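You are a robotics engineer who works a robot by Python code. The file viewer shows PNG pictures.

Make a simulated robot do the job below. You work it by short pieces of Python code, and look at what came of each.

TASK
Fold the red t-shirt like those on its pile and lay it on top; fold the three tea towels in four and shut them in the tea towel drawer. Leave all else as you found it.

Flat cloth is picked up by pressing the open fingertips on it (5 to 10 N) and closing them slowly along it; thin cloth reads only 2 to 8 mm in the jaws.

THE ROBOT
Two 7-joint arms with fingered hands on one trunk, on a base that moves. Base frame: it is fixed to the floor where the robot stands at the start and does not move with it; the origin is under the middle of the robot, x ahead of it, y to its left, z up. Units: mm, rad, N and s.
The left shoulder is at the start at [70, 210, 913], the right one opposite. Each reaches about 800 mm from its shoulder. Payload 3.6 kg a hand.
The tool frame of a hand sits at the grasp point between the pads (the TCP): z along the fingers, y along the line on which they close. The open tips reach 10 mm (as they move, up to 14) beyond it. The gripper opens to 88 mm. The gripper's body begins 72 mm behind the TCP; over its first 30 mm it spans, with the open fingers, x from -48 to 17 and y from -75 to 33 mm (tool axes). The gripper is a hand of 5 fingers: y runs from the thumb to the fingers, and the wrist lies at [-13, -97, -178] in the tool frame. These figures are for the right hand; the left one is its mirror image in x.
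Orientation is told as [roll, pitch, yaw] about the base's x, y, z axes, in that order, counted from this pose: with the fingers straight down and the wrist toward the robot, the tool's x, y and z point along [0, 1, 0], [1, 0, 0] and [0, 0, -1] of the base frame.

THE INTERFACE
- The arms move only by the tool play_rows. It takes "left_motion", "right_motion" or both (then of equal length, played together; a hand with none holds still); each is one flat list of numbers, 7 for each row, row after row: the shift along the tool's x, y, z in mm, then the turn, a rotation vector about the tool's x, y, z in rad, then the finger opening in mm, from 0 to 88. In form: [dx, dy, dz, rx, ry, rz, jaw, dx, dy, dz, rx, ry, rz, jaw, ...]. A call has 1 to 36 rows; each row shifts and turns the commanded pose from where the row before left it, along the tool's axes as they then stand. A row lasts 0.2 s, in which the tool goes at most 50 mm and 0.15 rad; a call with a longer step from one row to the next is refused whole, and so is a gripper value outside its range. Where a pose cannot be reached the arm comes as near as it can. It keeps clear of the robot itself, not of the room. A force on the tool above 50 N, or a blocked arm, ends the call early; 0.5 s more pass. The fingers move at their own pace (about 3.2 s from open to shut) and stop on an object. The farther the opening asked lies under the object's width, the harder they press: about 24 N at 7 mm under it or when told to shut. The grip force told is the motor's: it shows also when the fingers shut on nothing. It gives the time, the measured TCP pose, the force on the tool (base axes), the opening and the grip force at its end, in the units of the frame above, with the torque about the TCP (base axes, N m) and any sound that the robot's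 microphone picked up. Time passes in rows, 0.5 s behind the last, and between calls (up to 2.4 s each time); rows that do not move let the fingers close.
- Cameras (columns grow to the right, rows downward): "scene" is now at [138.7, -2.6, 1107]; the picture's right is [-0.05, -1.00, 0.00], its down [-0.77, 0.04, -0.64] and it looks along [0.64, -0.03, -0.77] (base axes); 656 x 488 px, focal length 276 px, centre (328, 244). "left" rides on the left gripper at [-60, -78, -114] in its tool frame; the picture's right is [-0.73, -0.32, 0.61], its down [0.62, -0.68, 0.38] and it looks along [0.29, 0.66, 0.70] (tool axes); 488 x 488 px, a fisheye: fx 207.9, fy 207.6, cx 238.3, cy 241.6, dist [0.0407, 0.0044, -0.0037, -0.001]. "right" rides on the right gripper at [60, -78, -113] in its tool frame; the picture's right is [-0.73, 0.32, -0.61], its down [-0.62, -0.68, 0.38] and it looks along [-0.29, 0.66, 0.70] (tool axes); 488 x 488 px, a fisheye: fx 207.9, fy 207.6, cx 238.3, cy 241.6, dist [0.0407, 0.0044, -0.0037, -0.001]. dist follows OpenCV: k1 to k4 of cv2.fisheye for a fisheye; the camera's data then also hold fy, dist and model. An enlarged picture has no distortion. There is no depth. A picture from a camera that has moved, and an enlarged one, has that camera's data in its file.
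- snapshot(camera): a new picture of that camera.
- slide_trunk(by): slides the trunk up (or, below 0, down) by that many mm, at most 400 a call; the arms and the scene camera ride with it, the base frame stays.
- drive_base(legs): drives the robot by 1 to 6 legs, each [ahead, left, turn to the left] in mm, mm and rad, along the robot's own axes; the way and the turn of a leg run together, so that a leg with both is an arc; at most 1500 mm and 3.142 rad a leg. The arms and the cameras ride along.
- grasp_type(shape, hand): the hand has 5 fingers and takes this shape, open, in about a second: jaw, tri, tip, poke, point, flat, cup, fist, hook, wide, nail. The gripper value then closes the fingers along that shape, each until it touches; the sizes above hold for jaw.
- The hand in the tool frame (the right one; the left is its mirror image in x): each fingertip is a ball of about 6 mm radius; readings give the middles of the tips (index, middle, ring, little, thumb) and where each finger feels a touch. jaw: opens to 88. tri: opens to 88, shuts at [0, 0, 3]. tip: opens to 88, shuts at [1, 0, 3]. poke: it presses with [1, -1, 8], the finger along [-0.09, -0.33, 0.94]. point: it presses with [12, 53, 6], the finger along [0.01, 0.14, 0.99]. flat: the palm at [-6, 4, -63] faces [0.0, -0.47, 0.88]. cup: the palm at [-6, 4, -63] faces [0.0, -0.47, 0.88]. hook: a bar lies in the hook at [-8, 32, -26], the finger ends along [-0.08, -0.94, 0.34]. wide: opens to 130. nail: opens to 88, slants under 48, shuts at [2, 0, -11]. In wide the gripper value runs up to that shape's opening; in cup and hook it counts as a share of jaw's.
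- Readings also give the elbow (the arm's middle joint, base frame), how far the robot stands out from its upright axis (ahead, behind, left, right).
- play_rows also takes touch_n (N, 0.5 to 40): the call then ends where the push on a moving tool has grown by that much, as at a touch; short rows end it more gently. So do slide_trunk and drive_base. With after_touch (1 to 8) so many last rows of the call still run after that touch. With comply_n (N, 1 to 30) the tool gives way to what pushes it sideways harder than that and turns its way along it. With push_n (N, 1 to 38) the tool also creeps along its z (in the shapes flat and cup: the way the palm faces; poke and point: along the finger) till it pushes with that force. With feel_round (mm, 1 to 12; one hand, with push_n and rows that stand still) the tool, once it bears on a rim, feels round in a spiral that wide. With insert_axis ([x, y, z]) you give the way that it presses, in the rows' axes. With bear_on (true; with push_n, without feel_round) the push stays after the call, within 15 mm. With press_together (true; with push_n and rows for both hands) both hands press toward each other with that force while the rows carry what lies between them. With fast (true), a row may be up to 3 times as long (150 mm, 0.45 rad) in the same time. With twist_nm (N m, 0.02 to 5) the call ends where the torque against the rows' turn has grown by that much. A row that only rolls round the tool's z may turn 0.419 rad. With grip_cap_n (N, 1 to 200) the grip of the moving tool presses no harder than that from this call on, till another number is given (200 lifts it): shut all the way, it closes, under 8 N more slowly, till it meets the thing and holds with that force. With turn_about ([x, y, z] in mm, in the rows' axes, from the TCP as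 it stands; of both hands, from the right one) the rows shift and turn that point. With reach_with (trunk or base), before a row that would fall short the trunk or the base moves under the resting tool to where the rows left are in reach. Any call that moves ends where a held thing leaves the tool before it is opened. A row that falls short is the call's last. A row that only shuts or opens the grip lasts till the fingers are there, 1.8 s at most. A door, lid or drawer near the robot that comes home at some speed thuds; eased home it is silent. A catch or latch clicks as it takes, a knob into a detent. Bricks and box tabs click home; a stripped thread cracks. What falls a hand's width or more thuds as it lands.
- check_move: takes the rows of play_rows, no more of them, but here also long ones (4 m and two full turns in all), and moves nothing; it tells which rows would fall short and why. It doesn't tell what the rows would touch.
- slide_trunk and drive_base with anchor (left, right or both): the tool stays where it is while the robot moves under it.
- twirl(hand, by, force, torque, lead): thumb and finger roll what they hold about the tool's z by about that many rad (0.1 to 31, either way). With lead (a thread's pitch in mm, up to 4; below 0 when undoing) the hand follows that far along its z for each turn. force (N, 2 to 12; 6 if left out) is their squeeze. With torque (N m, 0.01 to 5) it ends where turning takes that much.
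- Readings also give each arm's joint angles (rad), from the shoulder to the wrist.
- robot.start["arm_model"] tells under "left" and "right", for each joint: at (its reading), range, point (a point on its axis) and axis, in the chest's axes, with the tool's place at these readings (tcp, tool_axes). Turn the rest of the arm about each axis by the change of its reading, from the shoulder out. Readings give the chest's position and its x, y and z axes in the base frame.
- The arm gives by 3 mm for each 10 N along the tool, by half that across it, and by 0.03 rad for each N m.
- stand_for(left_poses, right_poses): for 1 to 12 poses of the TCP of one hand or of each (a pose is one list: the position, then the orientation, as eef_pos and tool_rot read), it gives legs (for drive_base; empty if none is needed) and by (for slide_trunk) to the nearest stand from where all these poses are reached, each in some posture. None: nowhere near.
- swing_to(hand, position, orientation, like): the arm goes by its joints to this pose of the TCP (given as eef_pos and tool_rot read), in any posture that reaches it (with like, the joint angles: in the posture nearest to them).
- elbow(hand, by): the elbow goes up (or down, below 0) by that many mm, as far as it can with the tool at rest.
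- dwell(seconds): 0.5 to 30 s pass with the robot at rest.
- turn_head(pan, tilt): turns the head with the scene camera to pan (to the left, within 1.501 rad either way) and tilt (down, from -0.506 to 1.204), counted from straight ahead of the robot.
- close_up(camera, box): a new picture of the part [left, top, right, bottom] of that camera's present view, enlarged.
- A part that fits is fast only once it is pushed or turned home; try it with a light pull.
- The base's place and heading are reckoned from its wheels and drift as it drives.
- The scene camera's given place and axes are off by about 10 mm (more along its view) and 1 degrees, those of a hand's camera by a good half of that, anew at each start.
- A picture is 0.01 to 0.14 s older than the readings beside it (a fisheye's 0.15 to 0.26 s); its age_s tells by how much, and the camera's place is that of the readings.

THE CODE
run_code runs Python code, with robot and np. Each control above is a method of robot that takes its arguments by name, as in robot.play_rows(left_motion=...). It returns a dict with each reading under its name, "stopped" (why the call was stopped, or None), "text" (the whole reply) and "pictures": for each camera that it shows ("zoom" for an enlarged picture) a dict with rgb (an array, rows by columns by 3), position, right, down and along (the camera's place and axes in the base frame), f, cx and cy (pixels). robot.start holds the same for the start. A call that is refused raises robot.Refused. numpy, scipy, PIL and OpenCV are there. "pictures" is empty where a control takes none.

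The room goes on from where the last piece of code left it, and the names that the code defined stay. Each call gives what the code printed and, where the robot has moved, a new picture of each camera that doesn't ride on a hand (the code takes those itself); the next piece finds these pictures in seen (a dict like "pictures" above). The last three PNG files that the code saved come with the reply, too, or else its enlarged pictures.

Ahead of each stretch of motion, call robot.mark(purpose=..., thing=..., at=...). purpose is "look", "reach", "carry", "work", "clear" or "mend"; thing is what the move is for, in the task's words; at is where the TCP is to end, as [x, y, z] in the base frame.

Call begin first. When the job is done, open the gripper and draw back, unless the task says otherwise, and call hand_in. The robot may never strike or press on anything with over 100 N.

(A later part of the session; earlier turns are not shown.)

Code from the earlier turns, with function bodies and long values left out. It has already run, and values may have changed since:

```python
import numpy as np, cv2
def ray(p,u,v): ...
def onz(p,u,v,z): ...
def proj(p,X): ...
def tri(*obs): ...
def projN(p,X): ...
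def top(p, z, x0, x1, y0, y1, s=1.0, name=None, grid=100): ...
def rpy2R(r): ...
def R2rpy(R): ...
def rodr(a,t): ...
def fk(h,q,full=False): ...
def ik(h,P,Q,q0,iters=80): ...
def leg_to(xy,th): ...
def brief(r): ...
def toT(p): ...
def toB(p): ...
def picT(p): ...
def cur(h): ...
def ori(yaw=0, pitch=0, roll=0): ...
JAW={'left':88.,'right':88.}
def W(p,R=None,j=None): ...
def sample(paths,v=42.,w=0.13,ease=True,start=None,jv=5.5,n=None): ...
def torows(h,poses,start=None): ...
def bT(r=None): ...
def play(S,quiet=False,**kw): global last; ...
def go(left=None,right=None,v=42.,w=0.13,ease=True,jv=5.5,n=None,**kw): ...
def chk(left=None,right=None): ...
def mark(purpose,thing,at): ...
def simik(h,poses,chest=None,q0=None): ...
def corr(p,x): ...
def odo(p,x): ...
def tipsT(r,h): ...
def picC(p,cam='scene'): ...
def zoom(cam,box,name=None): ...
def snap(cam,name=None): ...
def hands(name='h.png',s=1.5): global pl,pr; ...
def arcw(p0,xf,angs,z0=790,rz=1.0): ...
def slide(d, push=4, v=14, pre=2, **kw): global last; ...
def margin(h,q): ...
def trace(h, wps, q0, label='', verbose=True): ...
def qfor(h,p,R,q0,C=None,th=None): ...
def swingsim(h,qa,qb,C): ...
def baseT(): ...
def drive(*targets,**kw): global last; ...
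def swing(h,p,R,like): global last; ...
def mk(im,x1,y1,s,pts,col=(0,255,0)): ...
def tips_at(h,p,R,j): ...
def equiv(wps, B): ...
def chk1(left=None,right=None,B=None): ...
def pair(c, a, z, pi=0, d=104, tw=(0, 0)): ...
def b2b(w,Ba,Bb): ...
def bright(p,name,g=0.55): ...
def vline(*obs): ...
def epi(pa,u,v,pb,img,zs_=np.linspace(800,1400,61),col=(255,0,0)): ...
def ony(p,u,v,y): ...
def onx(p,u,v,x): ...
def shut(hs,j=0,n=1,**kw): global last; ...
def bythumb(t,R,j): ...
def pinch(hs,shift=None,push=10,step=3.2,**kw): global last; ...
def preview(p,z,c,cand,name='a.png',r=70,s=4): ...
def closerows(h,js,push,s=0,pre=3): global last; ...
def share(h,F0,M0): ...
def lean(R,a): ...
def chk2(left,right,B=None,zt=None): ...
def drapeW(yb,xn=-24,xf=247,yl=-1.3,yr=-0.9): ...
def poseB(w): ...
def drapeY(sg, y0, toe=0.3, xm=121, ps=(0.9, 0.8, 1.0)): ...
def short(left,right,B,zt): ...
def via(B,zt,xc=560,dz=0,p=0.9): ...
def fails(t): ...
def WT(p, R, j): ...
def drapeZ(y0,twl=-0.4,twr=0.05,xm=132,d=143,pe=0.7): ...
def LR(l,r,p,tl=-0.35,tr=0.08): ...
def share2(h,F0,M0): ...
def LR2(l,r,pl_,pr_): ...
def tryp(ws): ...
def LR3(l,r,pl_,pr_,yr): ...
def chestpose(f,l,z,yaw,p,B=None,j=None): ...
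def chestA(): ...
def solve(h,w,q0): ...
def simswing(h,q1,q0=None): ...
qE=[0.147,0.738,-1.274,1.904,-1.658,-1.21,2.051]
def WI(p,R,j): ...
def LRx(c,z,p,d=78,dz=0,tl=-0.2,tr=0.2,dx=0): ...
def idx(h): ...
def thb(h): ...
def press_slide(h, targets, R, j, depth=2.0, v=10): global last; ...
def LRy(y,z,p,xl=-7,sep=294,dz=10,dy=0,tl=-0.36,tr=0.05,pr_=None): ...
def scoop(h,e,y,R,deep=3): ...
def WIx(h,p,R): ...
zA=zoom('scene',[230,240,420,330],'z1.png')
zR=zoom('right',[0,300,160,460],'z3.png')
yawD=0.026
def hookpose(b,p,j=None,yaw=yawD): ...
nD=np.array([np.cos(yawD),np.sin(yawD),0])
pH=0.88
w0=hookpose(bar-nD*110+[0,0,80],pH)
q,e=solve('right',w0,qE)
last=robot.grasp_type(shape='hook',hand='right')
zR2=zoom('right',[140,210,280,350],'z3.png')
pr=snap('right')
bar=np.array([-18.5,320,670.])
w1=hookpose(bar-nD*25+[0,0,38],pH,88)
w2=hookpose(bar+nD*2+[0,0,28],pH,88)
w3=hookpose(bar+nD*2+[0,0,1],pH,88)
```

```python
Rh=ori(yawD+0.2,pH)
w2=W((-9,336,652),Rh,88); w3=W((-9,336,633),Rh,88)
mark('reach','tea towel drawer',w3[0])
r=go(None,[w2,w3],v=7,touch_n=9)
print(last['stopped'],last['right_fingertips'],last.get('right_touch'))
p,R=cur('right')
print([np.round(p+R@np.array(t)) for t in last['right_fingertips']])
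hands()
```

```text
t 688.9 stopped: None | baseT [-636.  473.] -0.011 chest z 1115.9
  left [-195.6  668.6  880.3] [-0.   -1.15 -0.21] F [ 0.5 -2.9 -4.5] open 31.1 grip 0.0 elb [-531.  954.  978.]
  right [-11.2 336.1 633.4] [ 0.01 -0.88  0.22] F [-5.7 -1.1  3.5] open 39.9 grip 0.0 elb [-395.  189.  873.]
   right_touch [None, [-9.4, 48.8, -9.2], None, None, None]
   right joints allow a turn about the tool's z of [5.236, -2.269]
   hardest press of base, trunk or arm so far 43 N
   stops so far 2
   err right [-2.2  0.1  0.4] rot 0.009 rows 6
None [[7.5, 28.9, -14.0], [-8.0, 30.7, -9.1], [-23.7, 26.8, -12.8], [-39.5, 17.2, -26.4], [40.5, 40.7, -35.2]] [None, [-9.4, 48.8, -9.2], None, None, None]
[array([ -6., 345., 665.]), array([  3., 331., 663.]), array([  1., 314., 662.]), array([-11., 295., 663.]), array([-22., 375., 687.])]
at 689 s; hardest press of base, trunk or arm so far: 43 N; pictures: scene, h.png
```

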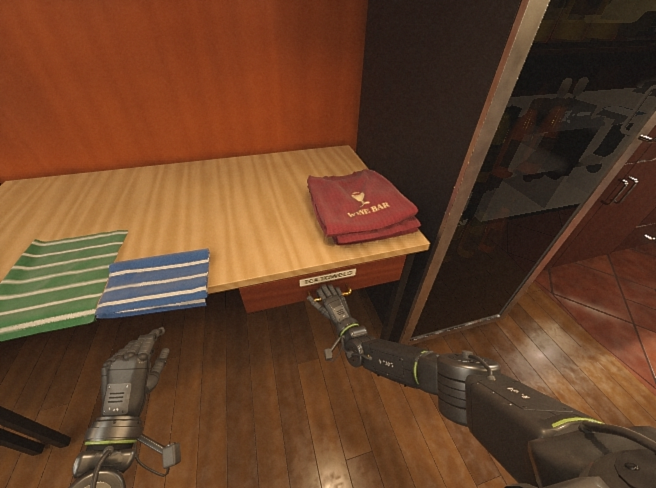

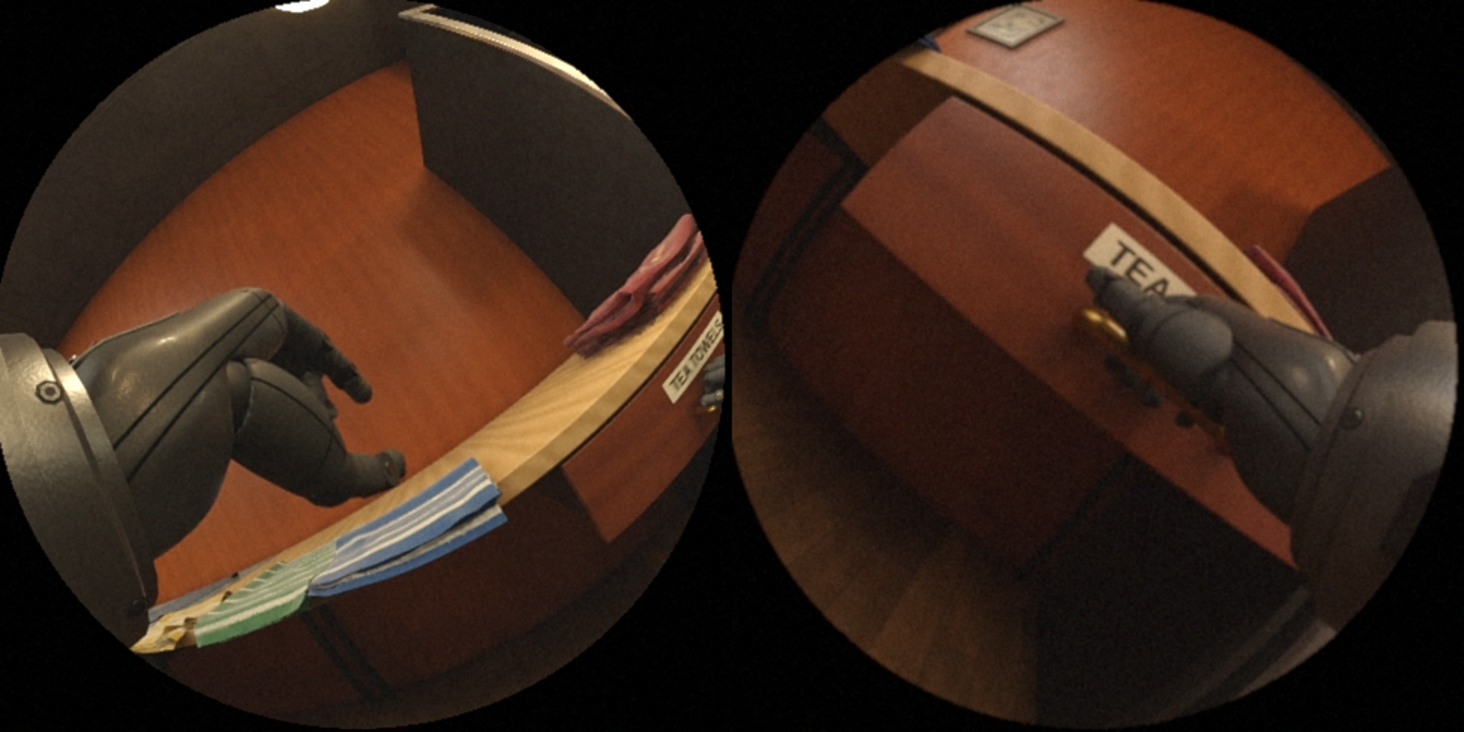

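```python
pr2=snap('right')
print(onz(pr2,1025/1.5-488,574/1.5,632),onz(pr2,843/1.5-488,205/1.5,632),onz(pr,975/1.5-488,527/1.5,632))
print(tri((pr2,1025/1.5-488,574/1.5),(pr,975/1.5-488,527/1.5)))
z=zoom('right',[40,110,330,440],'z3.png')
from PIL import Image
im=np.clip((z['rgb']/255.)**0.55*255,0,255).astype(np.uint8); Image.fromarray(im).resize((900,900)).save('z3.png')
```

```text
[-147.14155654  359.25580317  632.        ] [-19.44253362 518.29712866 632.        ] [-146.20921894  362.10249312  632.        ]
(array([-158.9,  363.5,  639.8]), [0.0, 0.0])
at 689 s; hardest press of base, trunk or arm so far: 43 N; pictures: z3.png
```

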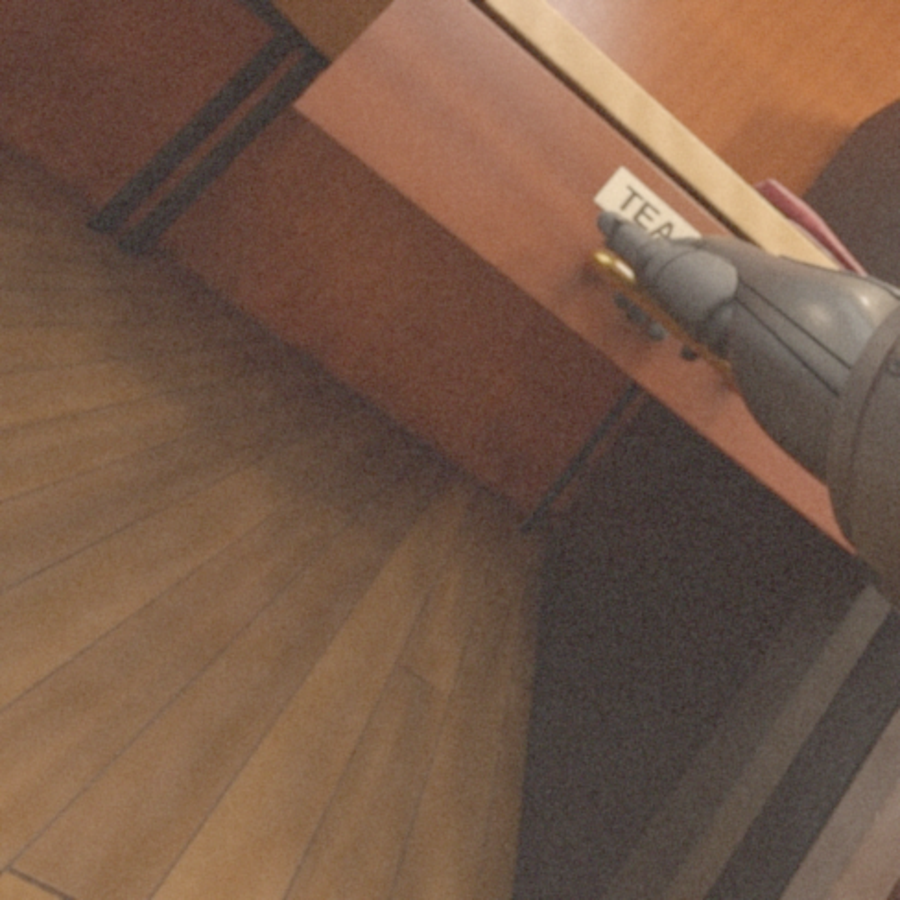

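```python
p0=np.array([-15,336,627.])
mark('work','tea towel drawer',p0-nD*200)
r=go(None,[W(p0,Rh,62)],v=6,n=3,quiet=True)
print(last['right_ft_force'],last['right_fingertips'],last.get('right_touch'))
r=go(None,[W(p0-nD*200,Rh,62)],v=16,comply_n=8)
print(last['stopped'],last['right_fingertips'],last.get('right_touch'))
s=snap('scene','s.png')
```

```text
[2.6, -1.5, 2.7] [[7.1, 14.3, -22.7], [-8.2, 15.3, -19.9], [-22.8, 13.8, -21.5], [-37.8, 10.1, -30.5], [32.3, 43.9, -36.5]] [[9.7, 31.4, -30.3], None, None, [-41.4, 25.2, -38.7], [30.4, 32.1, -36.4]]
t 694.1 stopped: None | baseT [-636.  473.] -0.011 chest z 1115.9
  left [-194.7  668.8  879.8] [-0.   -1.15 -0.21] F [ 0.7 -2.9 -4.8] open 31.1 grip 0.0 elb [-531.  955.  978.]
  right [-211.9  332.2  626.2] [ 0.   -0.87  0.23] F [11.   2.1  3.5] open 27.6 grip 0.1 elb [-524.   92.  862.]
   right_touch [[10.0, 32.8, -29.5], None, None, [-41.0, 26.8, -38.7], None]
   right joints allow a turn about the tool's z of [2.967, -4.189]
   hardest press of base, trunk or arm so far 43 N
   stops so far 2
   err right [ 3.1  1.4 -0.8] rot 0.008 rows 14
None [[7.0, 16.5, -21.2], [-7.9, 15.0, -20.0], [-22.8, 13.8, -21.5], [-37.8, 12.7, -31.4], [39.3, 41.3, -35.0]] [[10.0, 32.8, -29.5], None, None, [-41.0, 26.8, -38.7], None]
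at 694 s; hardest press of base, trunk or arm so far: 43 N; pictures: scene, s.png
```

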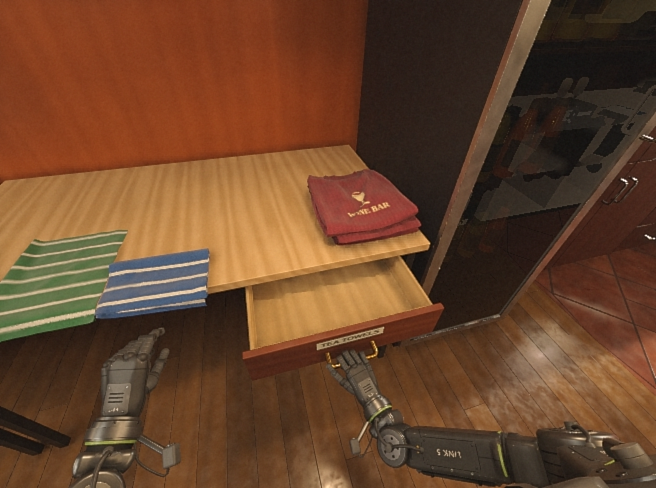

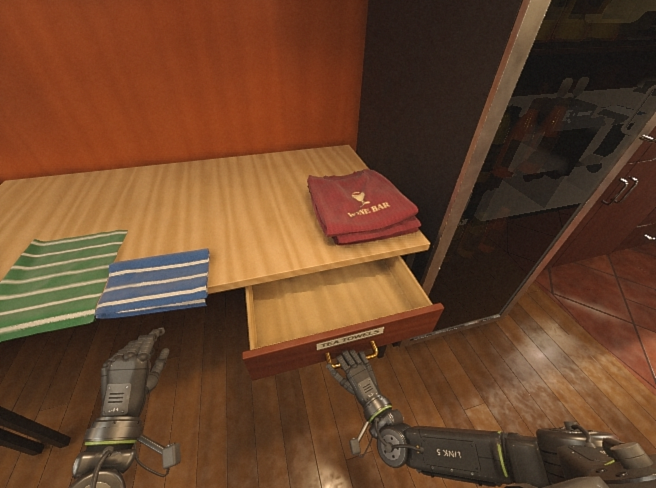

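```python
z=zoom('scene',[225,235,455,390],'z1.png')
im=np.clip((z['rgb']/255.)**0.7*255,0,255).astype(np.uint8); Image.fromarray(im).save('z1.png')
print(tryp([(None,W(p0-nD*360,Rh,62))]) if False else fails(chk1(None,[W(p0-nD*280,Rh,62),W(p0-nD*320,Rh,62),W(p0-nD*360,Rh,62),W(p0-nD*400,Rh,62)]) if False else ''))
print(chk1(None,[W(p0-nD*280,Rh,62),W(p0-nD*320,Rh,62),W(p0-nD*360,Rh,62),W(p0-nD*400,Rh,62)]))
```

```text
[]
every row is in reach
at 694 s; hardest press of base, trunk or arm so far: 43 N; pictures: scene, z1.png
```

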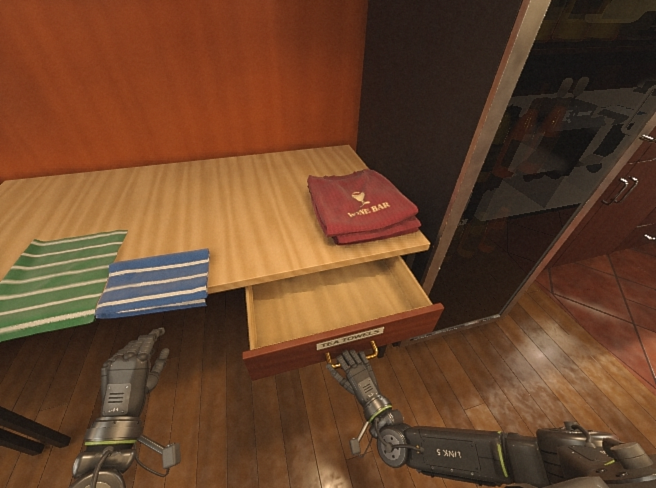

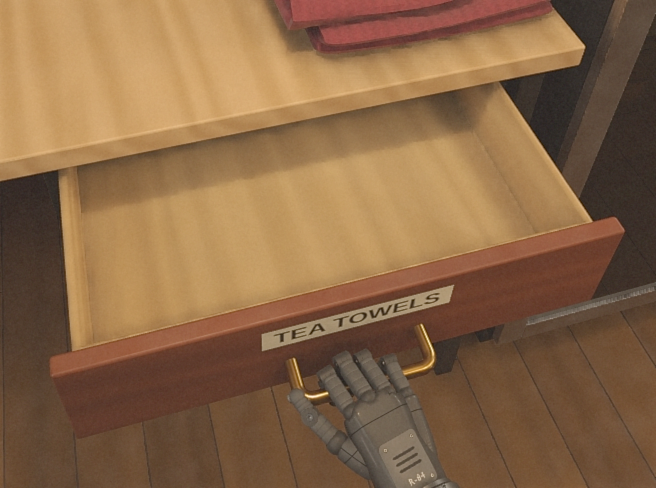

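```python
p1=cur('right')[0]
tgt=np.array([p1[0],p1[1],626.5])-nD*165
mark('work','tea towel drawer',tgt)
r=go(None,[W(tgt,Rh,62)],v=10,ease=False,comply_n=8,touch_n=12)
print(last['stopped'],last['right_fingertips'],last.get('right_touch'),last.get('sound'))
s=snap('scene','s.png')
```

```text
t 701.2 stopped: None | baseT [-636.  473.] -0.011 chest z 1115.9
  left [-194.7  668.6  879.9] [-0.   -1.15 -0.21] F [ 0.7 -3.2 -4.7] open 31.1 grip 0.1 elb [-531.  954.  978.]
  right [-376.4  328.7  624.4] [-0.01 -0.8   0.27] F [10.6  0.5  6.8] open 27.6 grip 0.7 elb [-600.   61.  883.]
   right_touch [[9.6, 34.9, -29.3], None, None, [-41.1, 26.4, -39.3], [36.9, 40.2, -31.1]]
   right joints allow a turn about the tool's z of [3.316, -1.396]
   hardest press of base, trunk or arm so far 43 N
   stops so far 2
   err right [ 0.4  0.8 -2.1] rot 0.084 rows 17
None [[7.3, 16.7, -22.9], [-7.9, 15.0, -20.0], [-22.8, 13.8, -21.5], [-37.8, 12.7, -31.4], [39.3, 41.3, -35.0]] [[9.6, 34.9, -29.3], None, None, [-41.1, 26.4, -39.3], [36.9, 40.2, -31.1]] None
at 701 s; hardest press of base, trunk or arm so far: 43 N; pictures: scene, s.png
```

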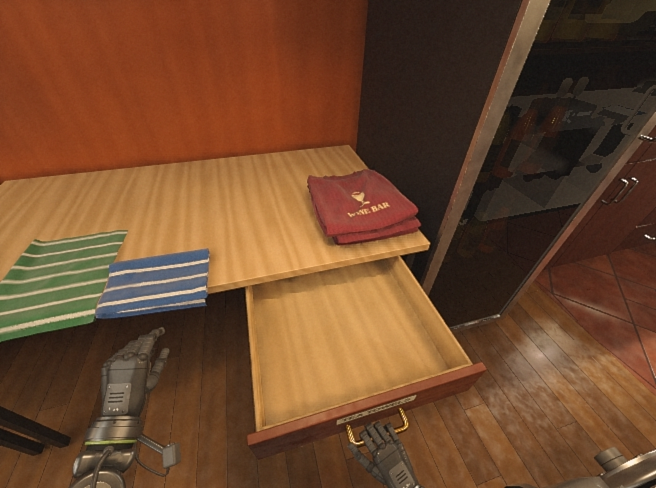

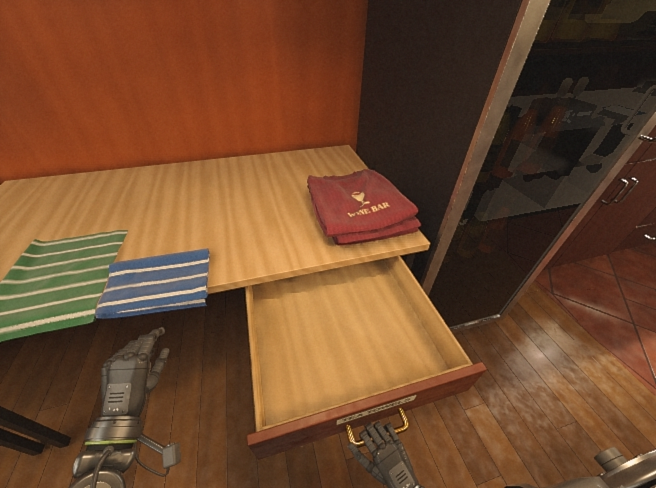

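```python
p1,R1=cur('right')
mark('clear','tea towel drawer',p1+[-20,0,70])
r=go(None,[W(p1+nD*6,R1,88)],v=5,n=3,quiet=True)
print(last['right_ft_force'],last['right_fingertips'],last.get('right_touch'))
r=go(None,[W(p1+nD*10+[0,0,14],R1,88),W(p1+nD*9+[0,0,36],R1,88),W(p1-nD*20+[0,0,70],R1,88)],v=12)
print(last['stopped'],last['right_fingertips'],last.get('right_touch'))
s=snap('scene','s.png')
top(s,748,-420,100,0,700,s=1.2,name='t.png',grid=50)
```

```text
[-1.0, -1.1, 1.0] [[6.5, 27.9, -14.9], [-8.3, 29.6, -9.4], [-24.4, 25.8, -13.4], [-39.5, 17.6, -25.1], [41.4, 40.5, -34.6]] [None, [-10.0, 49.6, -8.8], None, None, [38.1, 40.1, -31.0]]
t 704.9 stopped: None | baseT [-636.  473.] -0.011 chest z 1115.9
  left [-195.4  668.   880.3] [-0.   -1.15 -0.21] F [ 0.3 -3.1 -4.8] open 31.1 grip 0.1 elb [-531.  954.  977.]
  right [-395.1  327.5  693.9] [-0.01 -0.8   0.27] F [ 0.7 -1.6  0.4] open 39.9 grip 0.0 elb [-611.   28.  917.]
   right joints allow a turn about the tool's z of [2.443, -1.396]
   hardest press of base, trunk or arm so far 43 N
   stops so far 2
   err right [ 1.4 -0.7 -0.5] rot 0.007 rows 9
None [[6.5, 27.9, -14.9], [-8.9, 31.7, -8.9], [-23.0, 26.1, -14.0], [-39.5, 17.6, -25.1], [40.9, 40.5, -35.4]] None
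at 705 s; hardest press of base, trunk or arm so far: 43 N; pictures: scene, s.png, t.png
```

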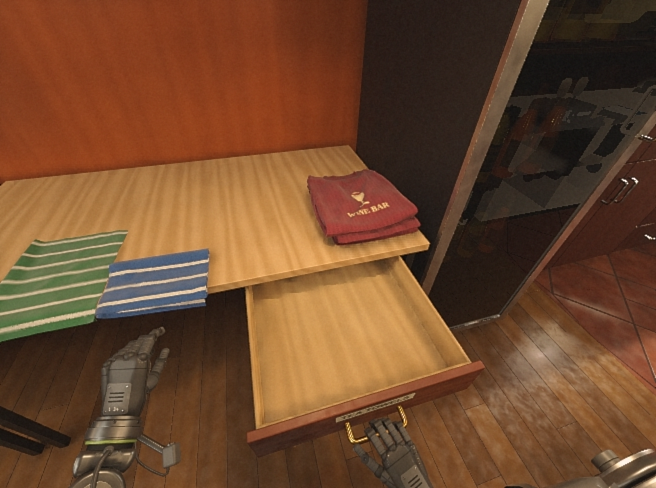

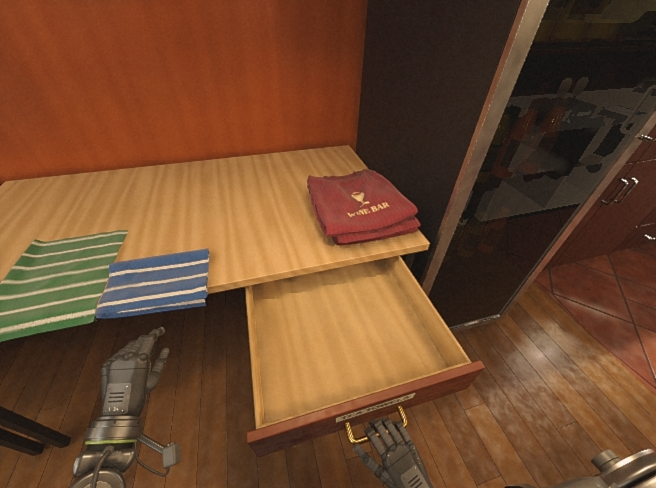

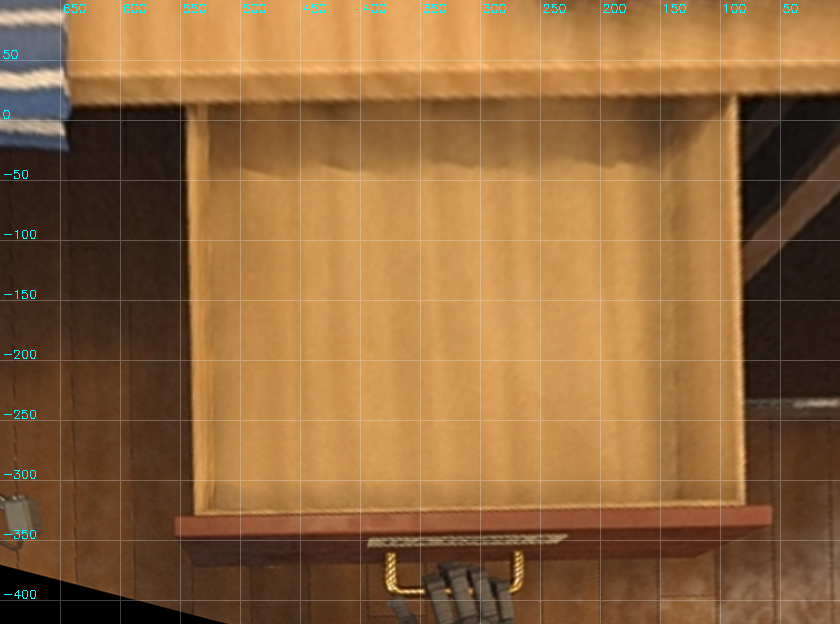

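```python
def armpts(h,w,B,q0=qE,zc=1115.6):
    C=np.array([B[0]+1,B[1],zc]); A=np.array([[np.cos(B[2]),-np.sin(B[2]),0],[np.sin(B[2]),np.cos(B[2]),0],[0,0,1]])
    q,e=ik(h,A.T@(w[0]-C),A.T@w[1],np.array(q0,float))
    f=fk(h,q,True)
    return q,e,f,C,A
q,e,f,C,A=armpts('right',W((-10,660,780),ori(0,1.15)),(-450,830,0))
print(q,e); print(f)
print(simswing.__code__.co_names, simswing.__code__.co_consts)
```

```text
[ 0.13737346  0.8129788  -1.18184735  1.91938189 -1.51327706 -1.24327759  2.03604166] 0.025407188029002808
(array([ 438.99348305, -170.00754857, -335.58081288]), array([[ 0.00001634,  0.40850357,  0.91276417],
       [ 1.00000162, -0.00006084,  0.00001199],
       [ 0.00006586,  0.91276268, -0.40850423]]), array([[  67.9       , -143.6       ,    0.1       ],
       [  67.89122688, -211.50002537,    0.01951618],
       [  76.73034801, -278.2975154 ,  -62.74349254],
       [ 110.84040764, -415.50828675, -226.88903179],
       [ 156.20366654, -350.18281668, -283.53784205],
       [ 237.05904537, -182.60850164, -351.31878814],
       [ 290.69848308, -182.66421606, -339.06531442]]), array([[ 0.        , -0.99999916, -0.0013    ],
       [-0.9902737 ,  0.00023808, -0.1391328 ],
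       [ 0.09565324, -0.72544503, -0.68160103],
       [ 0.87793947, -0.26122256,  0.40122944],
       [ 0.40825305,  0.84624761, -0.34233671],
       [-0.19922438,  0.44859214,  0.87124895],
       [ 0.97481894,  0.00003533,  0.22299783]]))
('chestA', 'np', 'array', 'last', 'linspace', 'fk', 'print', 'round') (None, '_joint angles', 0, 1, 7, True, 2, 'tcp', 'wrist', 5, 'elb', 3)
at 705 s; hardest press of base, trunk or arm so far: 43 N; pictures: none, as the robot has not moved
```

```python
def boxdist(p,lo,hi):
    return np.linalg.norm(np.maximum(np.maximum(np.array(lo)-p,p-np.array(hi)),0))
def clearD(h,w,B,q0=qE):
    q,e,f,C,A=armpts(h,w,B,q0)
    P=[C+A@p for p in f[2]]+[C+A@f[0]]
    d=[]
    for a_,b_ in [(3,5),(5,6),(6,7)]:
        d.append(min(min(boxdist(P[a_]+(P[b_]-P[a_])*t,(-330,80,628),(20,544,742)),boxdist(P[a_]+(P[b_]-P[a_])*t,(-347,58,628),(-325,556,748))) for t in np.linspace(0,1,21)))
    return np.round(d),np.round(P[3]),np.round(P[5]),np.round(q,2),round(e,2)
for B in [(-440,780,0),(-450,830,0),(-470,800,0),(-450,870,0)]:
    for yaw,p in [(0.2,1.25),(0,1.25),(0,1.15),(-0.15,1.15),(-0.15,1.25)]:
        w=WT(np.array([-22,660,748.]),ori(yaw,p),46)
        print(B,yaw,p,*clearD('right',w,B))
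```

```text
(-440, 780, 0) 0.2 1.25 [32. 65. 77.] [-318.  377.  880.] [-208.  609.  740.] [ 0.19  0.76 -1.28  1.83 -1.73 -1.2   2.19] 0.02
(-440, 780, 0) 0 1.25 [ 44. 103. 105.] [-327.  405.  859.] [-214.  647.  740.] [ 0.13  0.65 -1.23  1.81 -1.67 -1.32  2.02] 0.02
(-440, 780, 0) 0 1.15 [ 56. 105. 108.] [-328.  398.  862.] [-214.  647.  760.] [ 0.13  0.68 -1.21  1.89 -1.55 -1.26  1.93] 0.02
(-440, 780, 0) -0.15 1.15 [ 60. 128. 119.] [-334.  424.  846.] [-214.  676.  760.] [ 0.1   0.58 -1.18  1.86 -1.54 -1.37  1.83] 0.0
(-440, 780, 0) -0.15 1.25 [ 49. 125. 120.] [-340.  432.  841.] [-214.  676.  740.] [ 0.07  0.55 -1.15  1.78 -1.68 -1.38  1.91] 0.0
(-450, 830, 0) 0.2 1.25 [39. 66. 78.] [-330.  400.  904.] [-208.  610.  740.] [ 0.19  0.88 -1.26  1.82 -1.73 -1.2   2.32] 0.19
(-450, 830, 0) 0 1.25 [ 54. 103. 105.] [-338.  423.  881.] [-214.  647.  740.] [ 0.14  0.78 -1.21  1.83 -1.64 -1.31  2.13] 0.04
(-450, 830, 0) 0 1.15 [ 65. 105. 108.] [-339.  416.  887.] [-214.  647.  760.] [ 0.13  0.81 -1.19  1.9  -1.52 -1.25  2.05] 0.02
(-450, 830, 0) -0.15 1.15 [ 71. 128. 119.] [-344.  438.  869.] [-214.  676.  760.] [ 0.1   0.71 -1.15  1.89 -1.49 -1.35  1.93] 0.14
(-450, 830, 0) -0.15 1.25 [ 61. 125. 120.] [-347.  446.  863.] [-214.  676.  740.] [ 0.09  0.68 -1.14  1.81 -1.62 -1.38  2.  ] 0.0
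(-470, 800, 0) 0.2 1.25 [35. 66. 77.] [-336.  392.  888.] [-208.  610.  740.] [ 0.24  0.78 -1.26  1.78 -1.7  -1.16  2.26] 0.14
(-470, 800, 0) 0 1.25 [ 48. 103. 105.] [-344.  417.  866.] [-214.  647.  740.] [ 0.18  0.68 -1.2   1.77 -1.63 -1.28  2.08] 0.03
(-470, 800, 0) 0 1.15 [ 60. 105. 108.] [-345.  411.  870.] [-214.  647.  760.] [ 0.18  0.71 -1.18  1.85 -1.5  -1.21  1.99] 0.02
(-470, 800, 0) -0.15 1.15 [ 64. 128. 119.] [-350.  435.  854.] [-214.  676.  760.] [ 0.15  0.61 -1.14  1.83 -1.48 -1.32  1.88] 0.22
(-470, 800, 0) -0.15 1.25 [ 55. 125. 120.] [-348.  441.  851.] [-214.  676.  741.] [ 0.15  0.59 -1.16  1.75 -1.6  -1.37  1.96] 0.17
(-450, 870, 0) 0.2 1.25 [45. 65. 77.] [-335.  421.  925.] [-208.  609.  740.] [ 0.19  0.97 -1.25  1.81 -1.74 -1.22  2.42] 0.01
(-450, 870, 0) 0 1.25 [ 62. 103. 105.] [-343.  440.  902.] [-214.  647.  740.] [ 0.13  0.88 -1.19  1.83 -1.64 -1.32  2.22] 0.17
(-450, 870, 0) 0 1.15 [ 74. 105. 108.] [-344.  432.  910.] [-214.  647.  760.] [ 0.13  0.91 -1.18  1.91 -1.52 -1.25  2.15] 0.15
(-450, 870, 0) -0.15 1.15 [ 82. 128. 119.] [-348.  451.  890.] [-214.  676.  760.] [ 0.09  0.83 -1.13  1.91 -1.47 -1.35  2.02] 0.17
(-450, 870, 0) -0.15 1.25 [ 71. 125. 120.] [-352.  460.  882.] [-214.  676.  740.] [ 0.07  0.79 -1.11  1.83 -1.6  -1.38  2.09] 0.0
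at 705 s; hardest press of base, trunk or arm so far: 43 N; pictures: none, as the robot has not moved
```

```python
Bb=(-455,855,0)
for yaw in (-0.2,-0.35,-0.5):
    for w in (WT(np.array([-25,850,748.]),ori(yaw,1.15),46),W((-95,860,850),ori(yaw,1.1))):
        q,e,f,C,A=armpts('left',w,Bb); print(yaw,np.round(q,2),round(e,2))
wl=chestpose(370,15,850,-0.4,1.1,j=30); wr=chestpose(370,-195,850,0,1.1,j=88)
p1,R1=cur('right'); pl,Rl=cur('left')
ws=[(W(pl+(wl[0]-pl)*0.35,ori(-0.28,1.13),30),W((-385,322,790),ori(0.2,0.85),88)),(wl,wr)]
print(tryp(ws))
```

```text
-0.2 [ 0.23  0.42 -1.29  1.74 -1.57 -1.1   1.88] 0.0
-0.2 [ 0.08  0.54 -1.32  2.19 -1.5  -1.16  1.53] 0.21
-0.35 [ 0.28  0.5  -1.32  1.77 -1.6  -0.99  1.99] 0.0
-0.35 [ 0.14  0.65 -1.33  2.23 -1.46 -1.03  1.62] 0.06
-0.5 [ 0.34  0.58 -1.36  1.77 -1.65 -0.88  2.14] 0.02
-0.5 [ 0.2   0.75 -1.34  2.24 -1.46 -0.9   1.74] 0.12
[]
at 705 s; hardest press of base, trunk or arm so far: 43 N; pictures: scene
```

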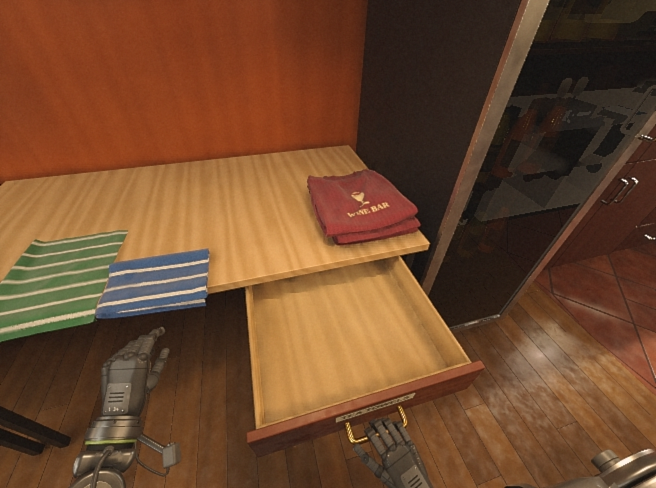

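```python
wl=chestpose(370,10,850,-0.25,1.1,j=46)
ws=[(W(pl+(wl[0]-pl)*0.35,ori(-0.22,1.13),34),W((-385,322,790),ori(0.2,0.85),88)),(wl,wr)]
mark('reach','blue tea towel',(-85,660,850))
r=go([w[0] for w in ws],[w[1] for w in ws],v=36)
assert last['stopped'] is None
last=robot.grasp_type(shape='tip',hand='right'); JAW['right']=88
print(last['right_opening'],last['right_fingertips'])
r=drive((-610,720,0),Bb)
print(last['stopped'],baseT())
last=robot.turn_head(pan=-0.15,tilt=0.95)
s=snap('scene','s.png')
hands()
```

```text
t 707.8 stopped: None | baseT [-636.  473.] -0.011 chest z 1116.5
  left [-265.6  477.5  850.2] [ 0.01 -1.1  -0.27] F [ 0.6 -2.6 -4.6] open 44.4 grip 0.0 elb [-535.  825.  846.]
  right [-268.4  273.7  850. ] [ 0.01 -1.1  -0.02] F [ 0.7 -1.5  0.9] open 39.9 grip 0.0 elb [-607.   19.  929.]
   left joints allow a turn about the tool's z of [4.014, -1.571]
   right joints allow a turn about the tool's z of [1.745, -1.571]
   hardest press of base, trunk or arm so far 43 N
   stops so far 2
   err left [ 0.1 -1.   0.2] rot 0.005 rows 8
   err right [-0.4  0.1  0. ] rot 0.004 rows 8
78.0 [[-0.2, 47.1, 3.0], [-8.2, -2.1, -35.6], [-21.2, -5.0, -44.5], [-30.8, -5.8, -46.3], [6.9, -44.5, 2.6]]
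t 712.2 stopped: None | baseT [-467.  851.] 0.007 chest z 1116.5
  left [-91.4 867.  849.7] [-0.   -1.1  -0.24] F [ 0.3 -2.8 -4.4] open 44.4 grip 0.0 elb [-368. 1209.  846.]
  right [-90.6 662.7 850. ] [ 0.01 -1.1  -0.  ] F [ 0.6 -1.5  1.2] open 76.6 grip 0.0 elb [-425.  402.  929.]
   hardest press of base, trunk or arm so far 43 N
   stops so far 2
None [-466.78362943  851.47819895    0.007     ]
at 714 s; hardest press of base, trunk or arm so far: 43 N; pictures: scene, s.png, h.png
```

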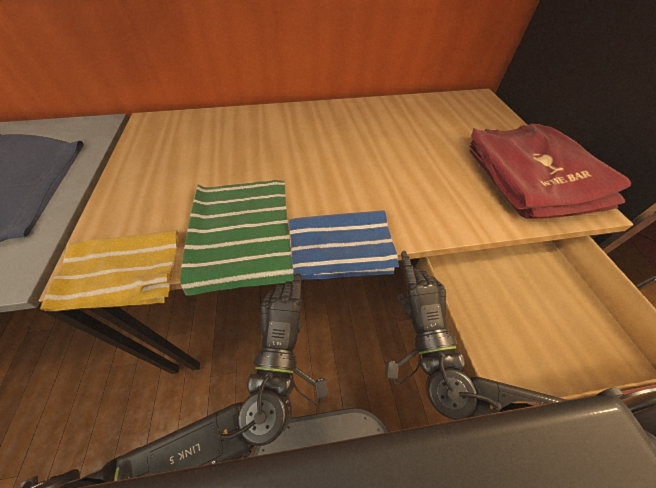

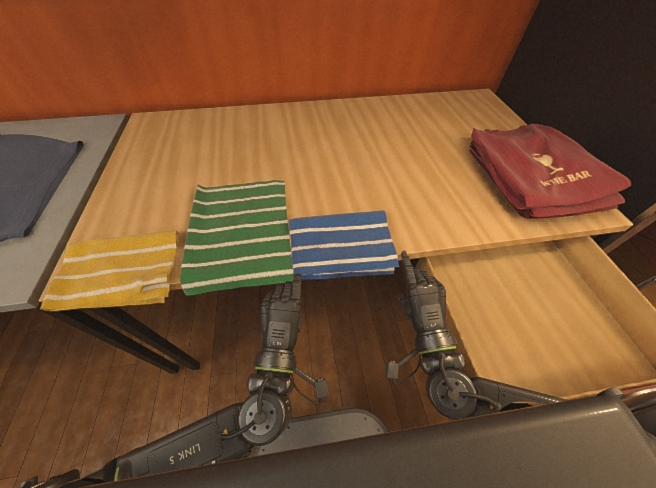

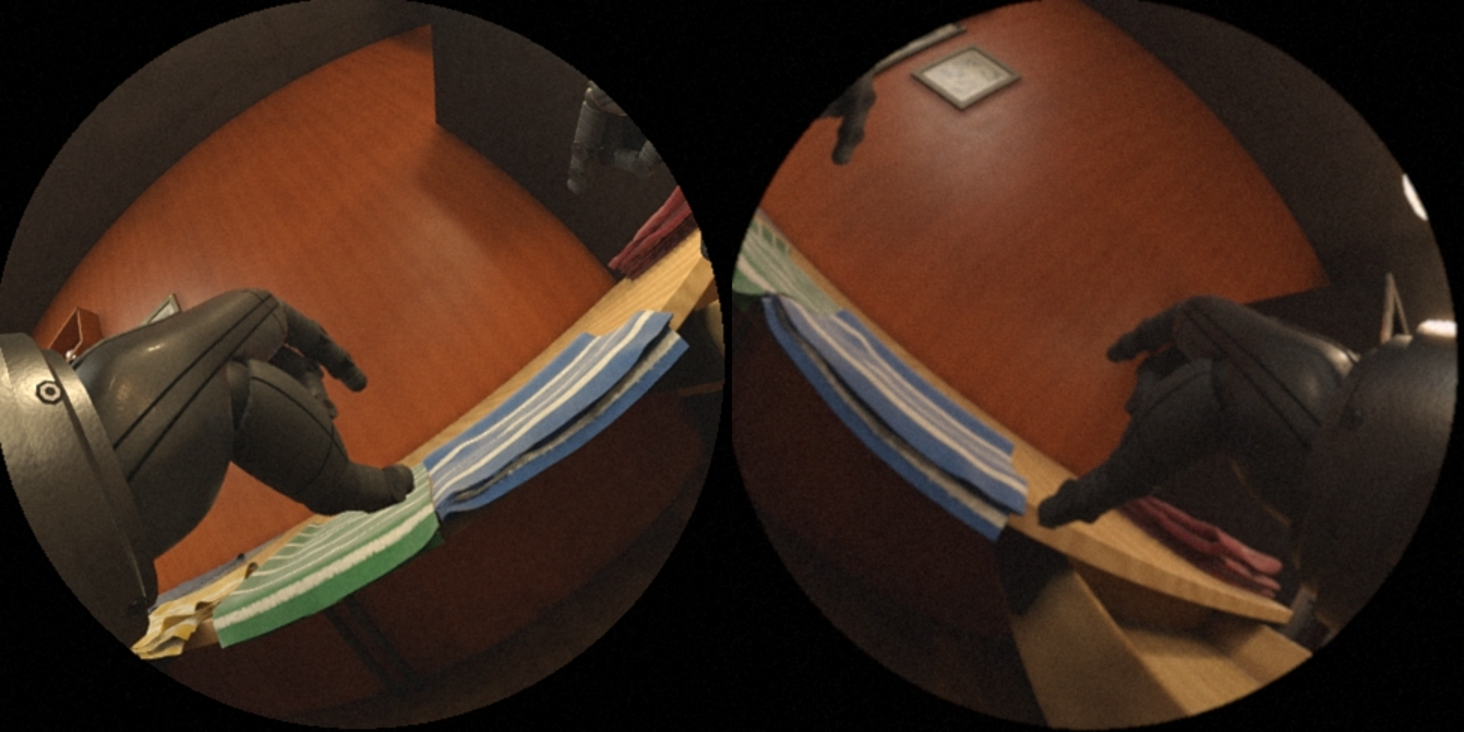

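```python
zS=zoom('scene',[275,200,425,312],'z1.png')
zL=zoom('left',[270,190,470,390],'z2.png')
zR=zoom('right',[10,180,210,380],'z3.png')
for n,zz in (('z2.png',zL),('z3.png',zR)):
    Image.fromarray(np.clip((zz['rgb']/255.)**0.75*255,0,255).astype(np.uint8)).resize((976,976),Image.BICUBIC).save(n)
```

```text
at 716 s; hardest press of base, trunk or arm so far: 43 N; pictures: z1.png, z2.png, z3.png
```

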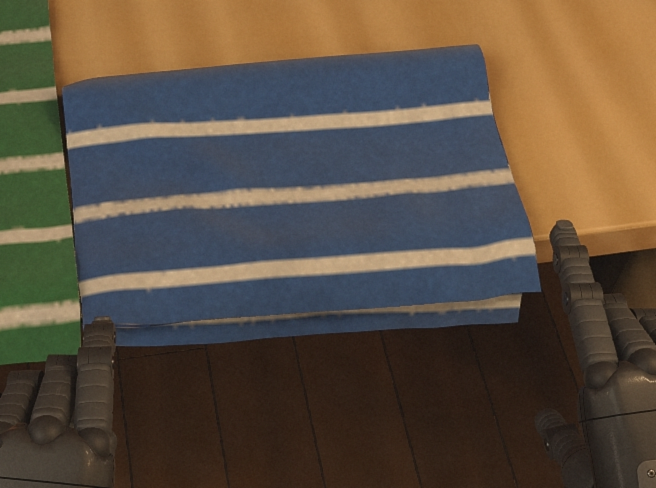

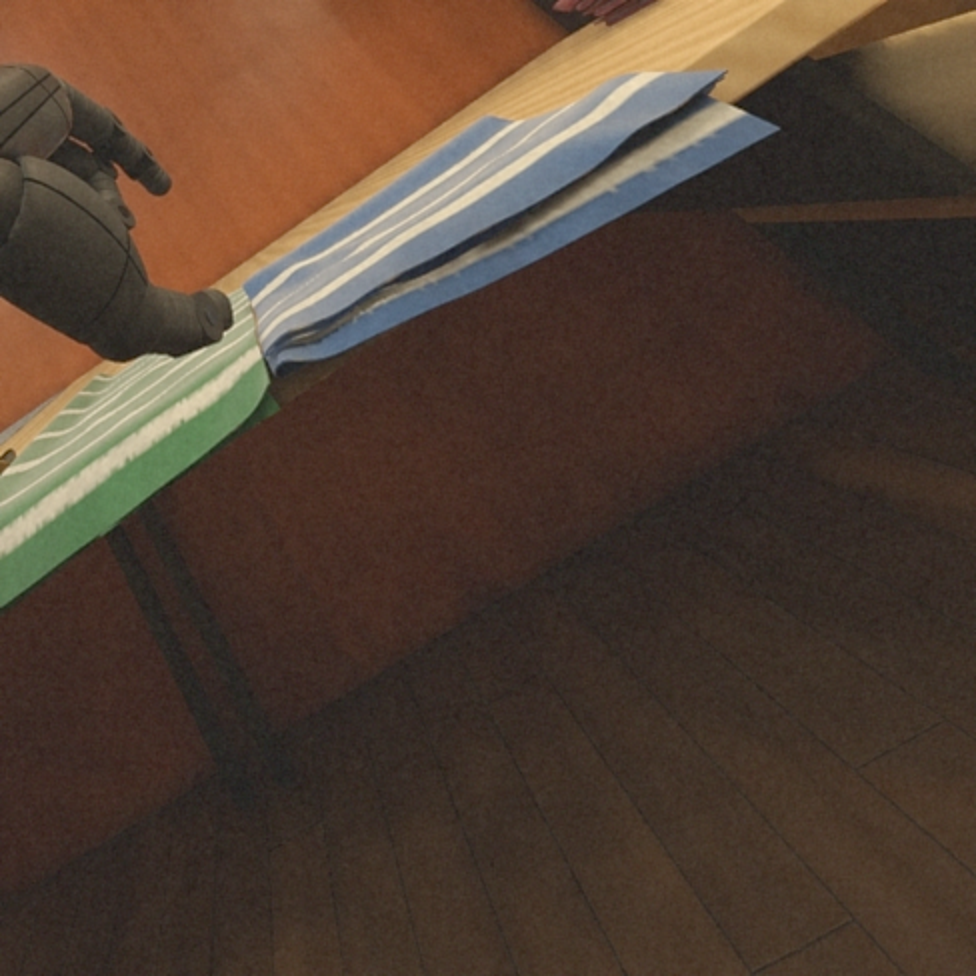

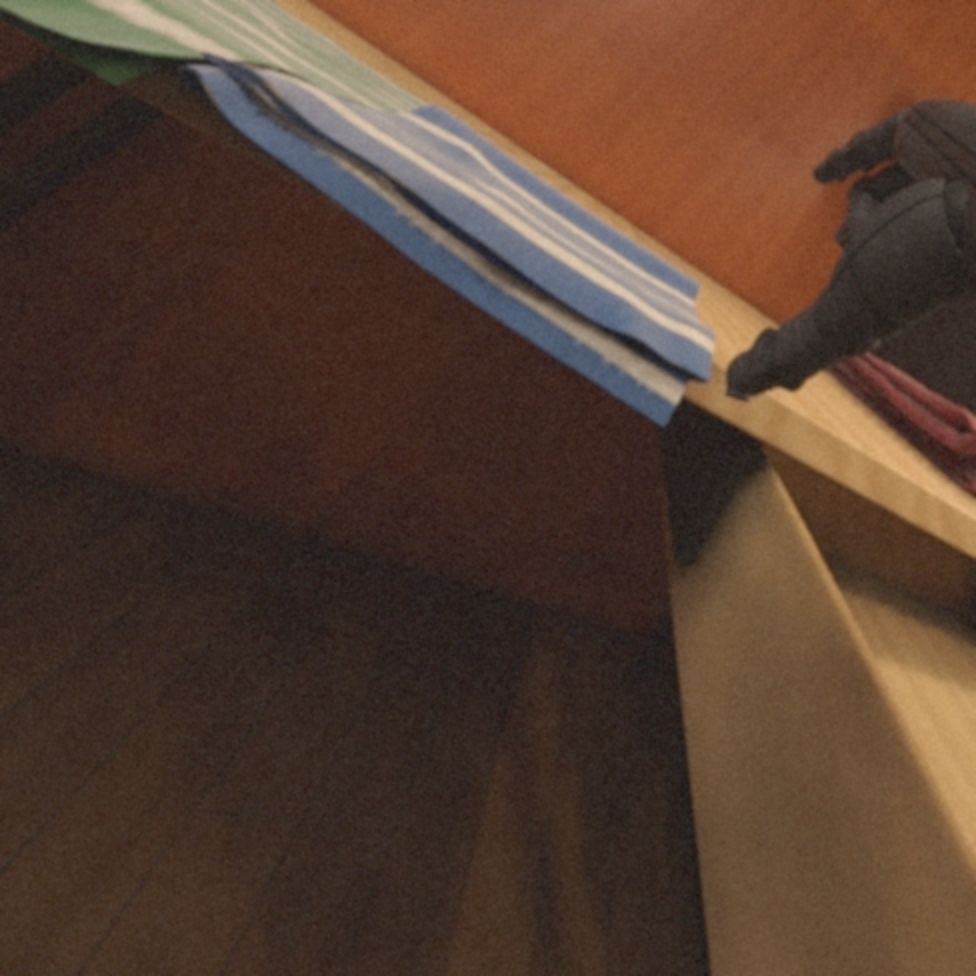

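```python
print('upR',tri((zS,540,292),(zL,727/2,72/2)),tri((zS,540,292),(zR,711/2,380/2)))
print('loR',tri((zS,518,322),(zL,779/2,128/2)),tri((zS,518,322),(zR,665/2,425/2)))
print('loL',tri((zL,275/2,374/2),(zR,190/2,68/2)))
print('upL',tri((zL,272/2,350/2),(zR,205/2,55/2)))
print('spineR',tri((zS,480,44),(zL,487/2,116/2)))
print('edge',onz(zS,650,222,780),onz(zS,650,247,750),onz(zS,540,238,780))
print('lower edge mid', [np.round(onz(zS,u,v,770)) for u,v in [(130,346),(300,336),(450,326)]])
print('upper edge', [np.round(onz(zS,u,v,790)) for u,v in [(130,324),(300,313),(450,302)]])
print('left side',[np.round(onz(zS,u,v,792)) for u,v in [(64,90),(74,210),(82,310)]])
s=snap('scene'); print('edge left',onz(s,172,284,780),onz(s,630,228,780))
print('drawer wall',onz(s,424,259,742),onz(s,472,380,742))
```

```text
upR (array([-25.9, 634.6, 774.2]), [0.0, 0.0]) (array([-27.7, 635. , 777.1]), [0.7, 0.7])
loR (array([-27.4, 641.6, 747. ]), [0.1, 0.1]) (array([-29.2, 642.4, 750. ]), [0.2, 0.2])
loL (array([-10.6, 876.8, 772.4]), [1.0, 1.0])
upL (array([-20.2, 870.1, 782.8]), [0.8, 0.8])
spineR (array([128. , 628. , 800.2]), [3.6, 3.6])
edge [  6.43395051 564.007089   780.        ] [  8.67470923 554.26795938 750.        ] [  4.10506559 627.00080672 780.        ]
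lower edge mid [array([-27., 853., 770.]), array([-33., 765., 770.]), array([-38., 686., 770.])]
upper edge [array([-26., 852., 790.]), array([-31., 766., 790.]), array([-35., 688., 790.])]
left side [array([133., 877., 792.]), array([ 47., 876., 792.]), array([-16., 876., 792.])]
edge left [  -5.80678257 1141.28879449  780.        ] [  5.90218241  15.04413031 780.        ]
drawer wall [  6.78297081 552.31410216 742.        ] [-271.71244458  554.9896906   742.        ]
at 718 s; hardest press of base, trunk or arm so far: 43 N; pictures: none, as the robot has not moved
```

```python
RR=ori(-0.1,1.15); RL=ori(-0.25,1.15)
def scoop2(e,y,R,z0,deep=2,j0=None):
    sp=R[2,1]
    def jz(z,zi): return float(np.clip((zi-z)/sp-12,20,80))
    pts=[(e-62,z0-3,812),(e-14,z0,812),(e-12.5,(z0+776)/2,815),(e-12,776,819),(e-10,790,823),(e+deep,792.5,822)]
    ws=[WT(np.array([x,y,z]),R,jz(z,zi)) for x,z,zi in pts]
    ws.append(WT(np.array([e+deep,y,792.5]),R,0))
    return ws
wsR=scoop2(3.5,665,RR,734); wsL=scoop2(-1,850,RL,748)
B=baseT()
def clearD2(h,w,B,q0,yw=556):
    q,e,f,C,A=armpts(h,w,B,q0)
    P=[C+A@p for p in f[2]]+[C+A@f[0]]
    d=min(min(boxdist(P[3]+(P[5]-P[3])*t,(-330,80,628),(20,yw,742)),boxdist(P[3]+(P[5]-P[3])*t,(-350,58,628),(-325,yw+14,748))) for t in np.linspace(0,1,21))
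    return round(d),np.round(P[3]),np.round(P[5]),q,round(e,2)
q0=last['right_joint angles']
for w in wsR:
    o=clearD2('right',w,B,q0); q0=o[3]; print(np.round(w[0]),round(w[2]),o[0],o[1],o[2],np.round(o[3],2),o[4])
print(tryp(list(zip(wsL,wsR))))
```

```text
[-42. 663. 772.] 77 57 [-409.  457.  869.] [-244.  671.  757.] [-0.13  0.72 -0.89  1.92 -1.64 -1.16  2.01] 0.01
[  5. 663. 774.] 73 66 [-382.  469.  860.] [-197.  671.  758.] [-0.03  0.67 -0.86  1.83 -1.58 -1.08  2.01] 0.03
[  3. 664. 786.] 54 73 [-384.  464.  863.] [-200.  671.  770.] [-0.04  0.68 -0.85  1.89 -1.56 -1.08  1.97] 0.23
[ -1. 664. 798.] 35 80 [-387.  460.  866.] [-203.  672.  783.] [-0.05  0.7  -0.84  1.94 -1.53 -1.08  1.93] 0.24
[ -1. 664. 807.] 24 86 [-387.  458.  868.] [-203.  672.  792.] [-0.05  0.71 -0.83  1.97 -1.51 -1.07  1.9 ] 0.16
[ 10. 665. 808.] 20 86 [-380.  461.  866.] [-192.  672.  793.] [-0.02  0.7  -0.82  1.95 -1.49 -1.05  1.9 ] 0.2
[  6. 665. 799.] 0 81 [-383.  462.  865.] [-196.  673.  783.] [-0.03  0.69 -0.83  1.93 -1.52 -1.06  1.93] 0.25
[]
at 720 s; hardest press of base, trunk or arm so far: 43 N; pictures: scene
```

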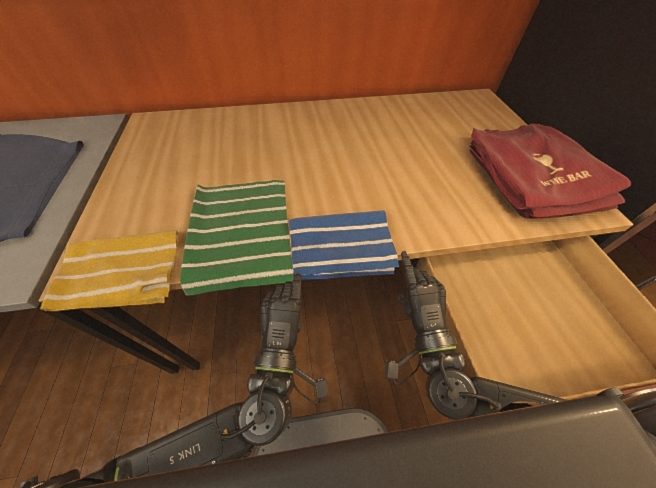

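```python
RR=ori(-0.12,1.04); RL=ori(-0.25,1.1)
wsR=scoop2(3.5,665,RR,734); wsL=scoop2(-1,850,RL,748)
q0=last['right_joint angles']
for w in wsR[:2]:
    o=clearD2('right',w,B,q0); q0=o[3]; print(np.round(w[0]),round(w[2]),o[0],o[1],o[2],np.round(o[3],2),o[4])
mark('reach','blue tea towel',wsR[-1][0])
preR=WT(np.array([-95,665,770.]),RR,80); preL=WT(np.array([-92,853,785.]),RL,60)
r=go([preL,wsL[0]],[preR,wsR[0]],v=20)
print(last['stopped'],last['right_joint angles'],thb('left'),thb('right'),idx('left'),idx('right'))
print(clearD2('right',W(*cur('right')),B,last['right_joint angles'])[:3])
hands()
```

```text
[-37. 662. 772.] 80 71 [-408.  454.  871.] [-240.  674.  778.] [-0.13  0.73 -0.86  1.99 -1.47 -1.12  1.89] 0.0
[ 11. 662. 774.] 78 79 [-381.  466.  862.] [-192.  674.  781.] [-0.02  0.68 -0.83  1.91 -1.4  -1.04  1.87] 0.03
t 722.9 stopped: None | baseT [-467.  852.] 0.007 chest z 1116.5
  left [-47.9 846.  779.8] [-0.   -1.1  -0.25] F [ 0.2 -2.4 -4.1] open 60.5 grip 0.1 elb [-345. 1176.  834.]
  right [-36.2 662.3 771.7] [ 0.01 -1.04 -0.12] F [ 0.9 -1.   1.3] open 76.3 grip 0.0 elb [-408.  454.  874.]
   left joints allow a turn about the tool's z of [3.491, -1.571]
   right joints allow a turn about the tool's z of [1.745, -3.84]
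   hardest press of base, trunk or arm so far 43 N
   stops so far 2
   err left [ 0.3 -0.2  0.4] rot 0.001 rows 7
   err right [ 0.9 -0.2  0. ] rot 0.005 rows 7
None [-0.147, 0.735, -0.857, 1.998, -1.487, -1.122, 1.904] [-62.84186363 850.35009398 745.42991707] [-57.4566291  665.14370649 730.03913446] [-28.82359778 841.38780289 811.68106745] [ -9.64670774 659.04382637 810.51828009]
(71, array([-409.,  454.,  870.]), array([-239.,  674.,  777.]))
at 723 s; hardest press of base, trunk or arm so far: 43 N; pictures: scene, h.png
```

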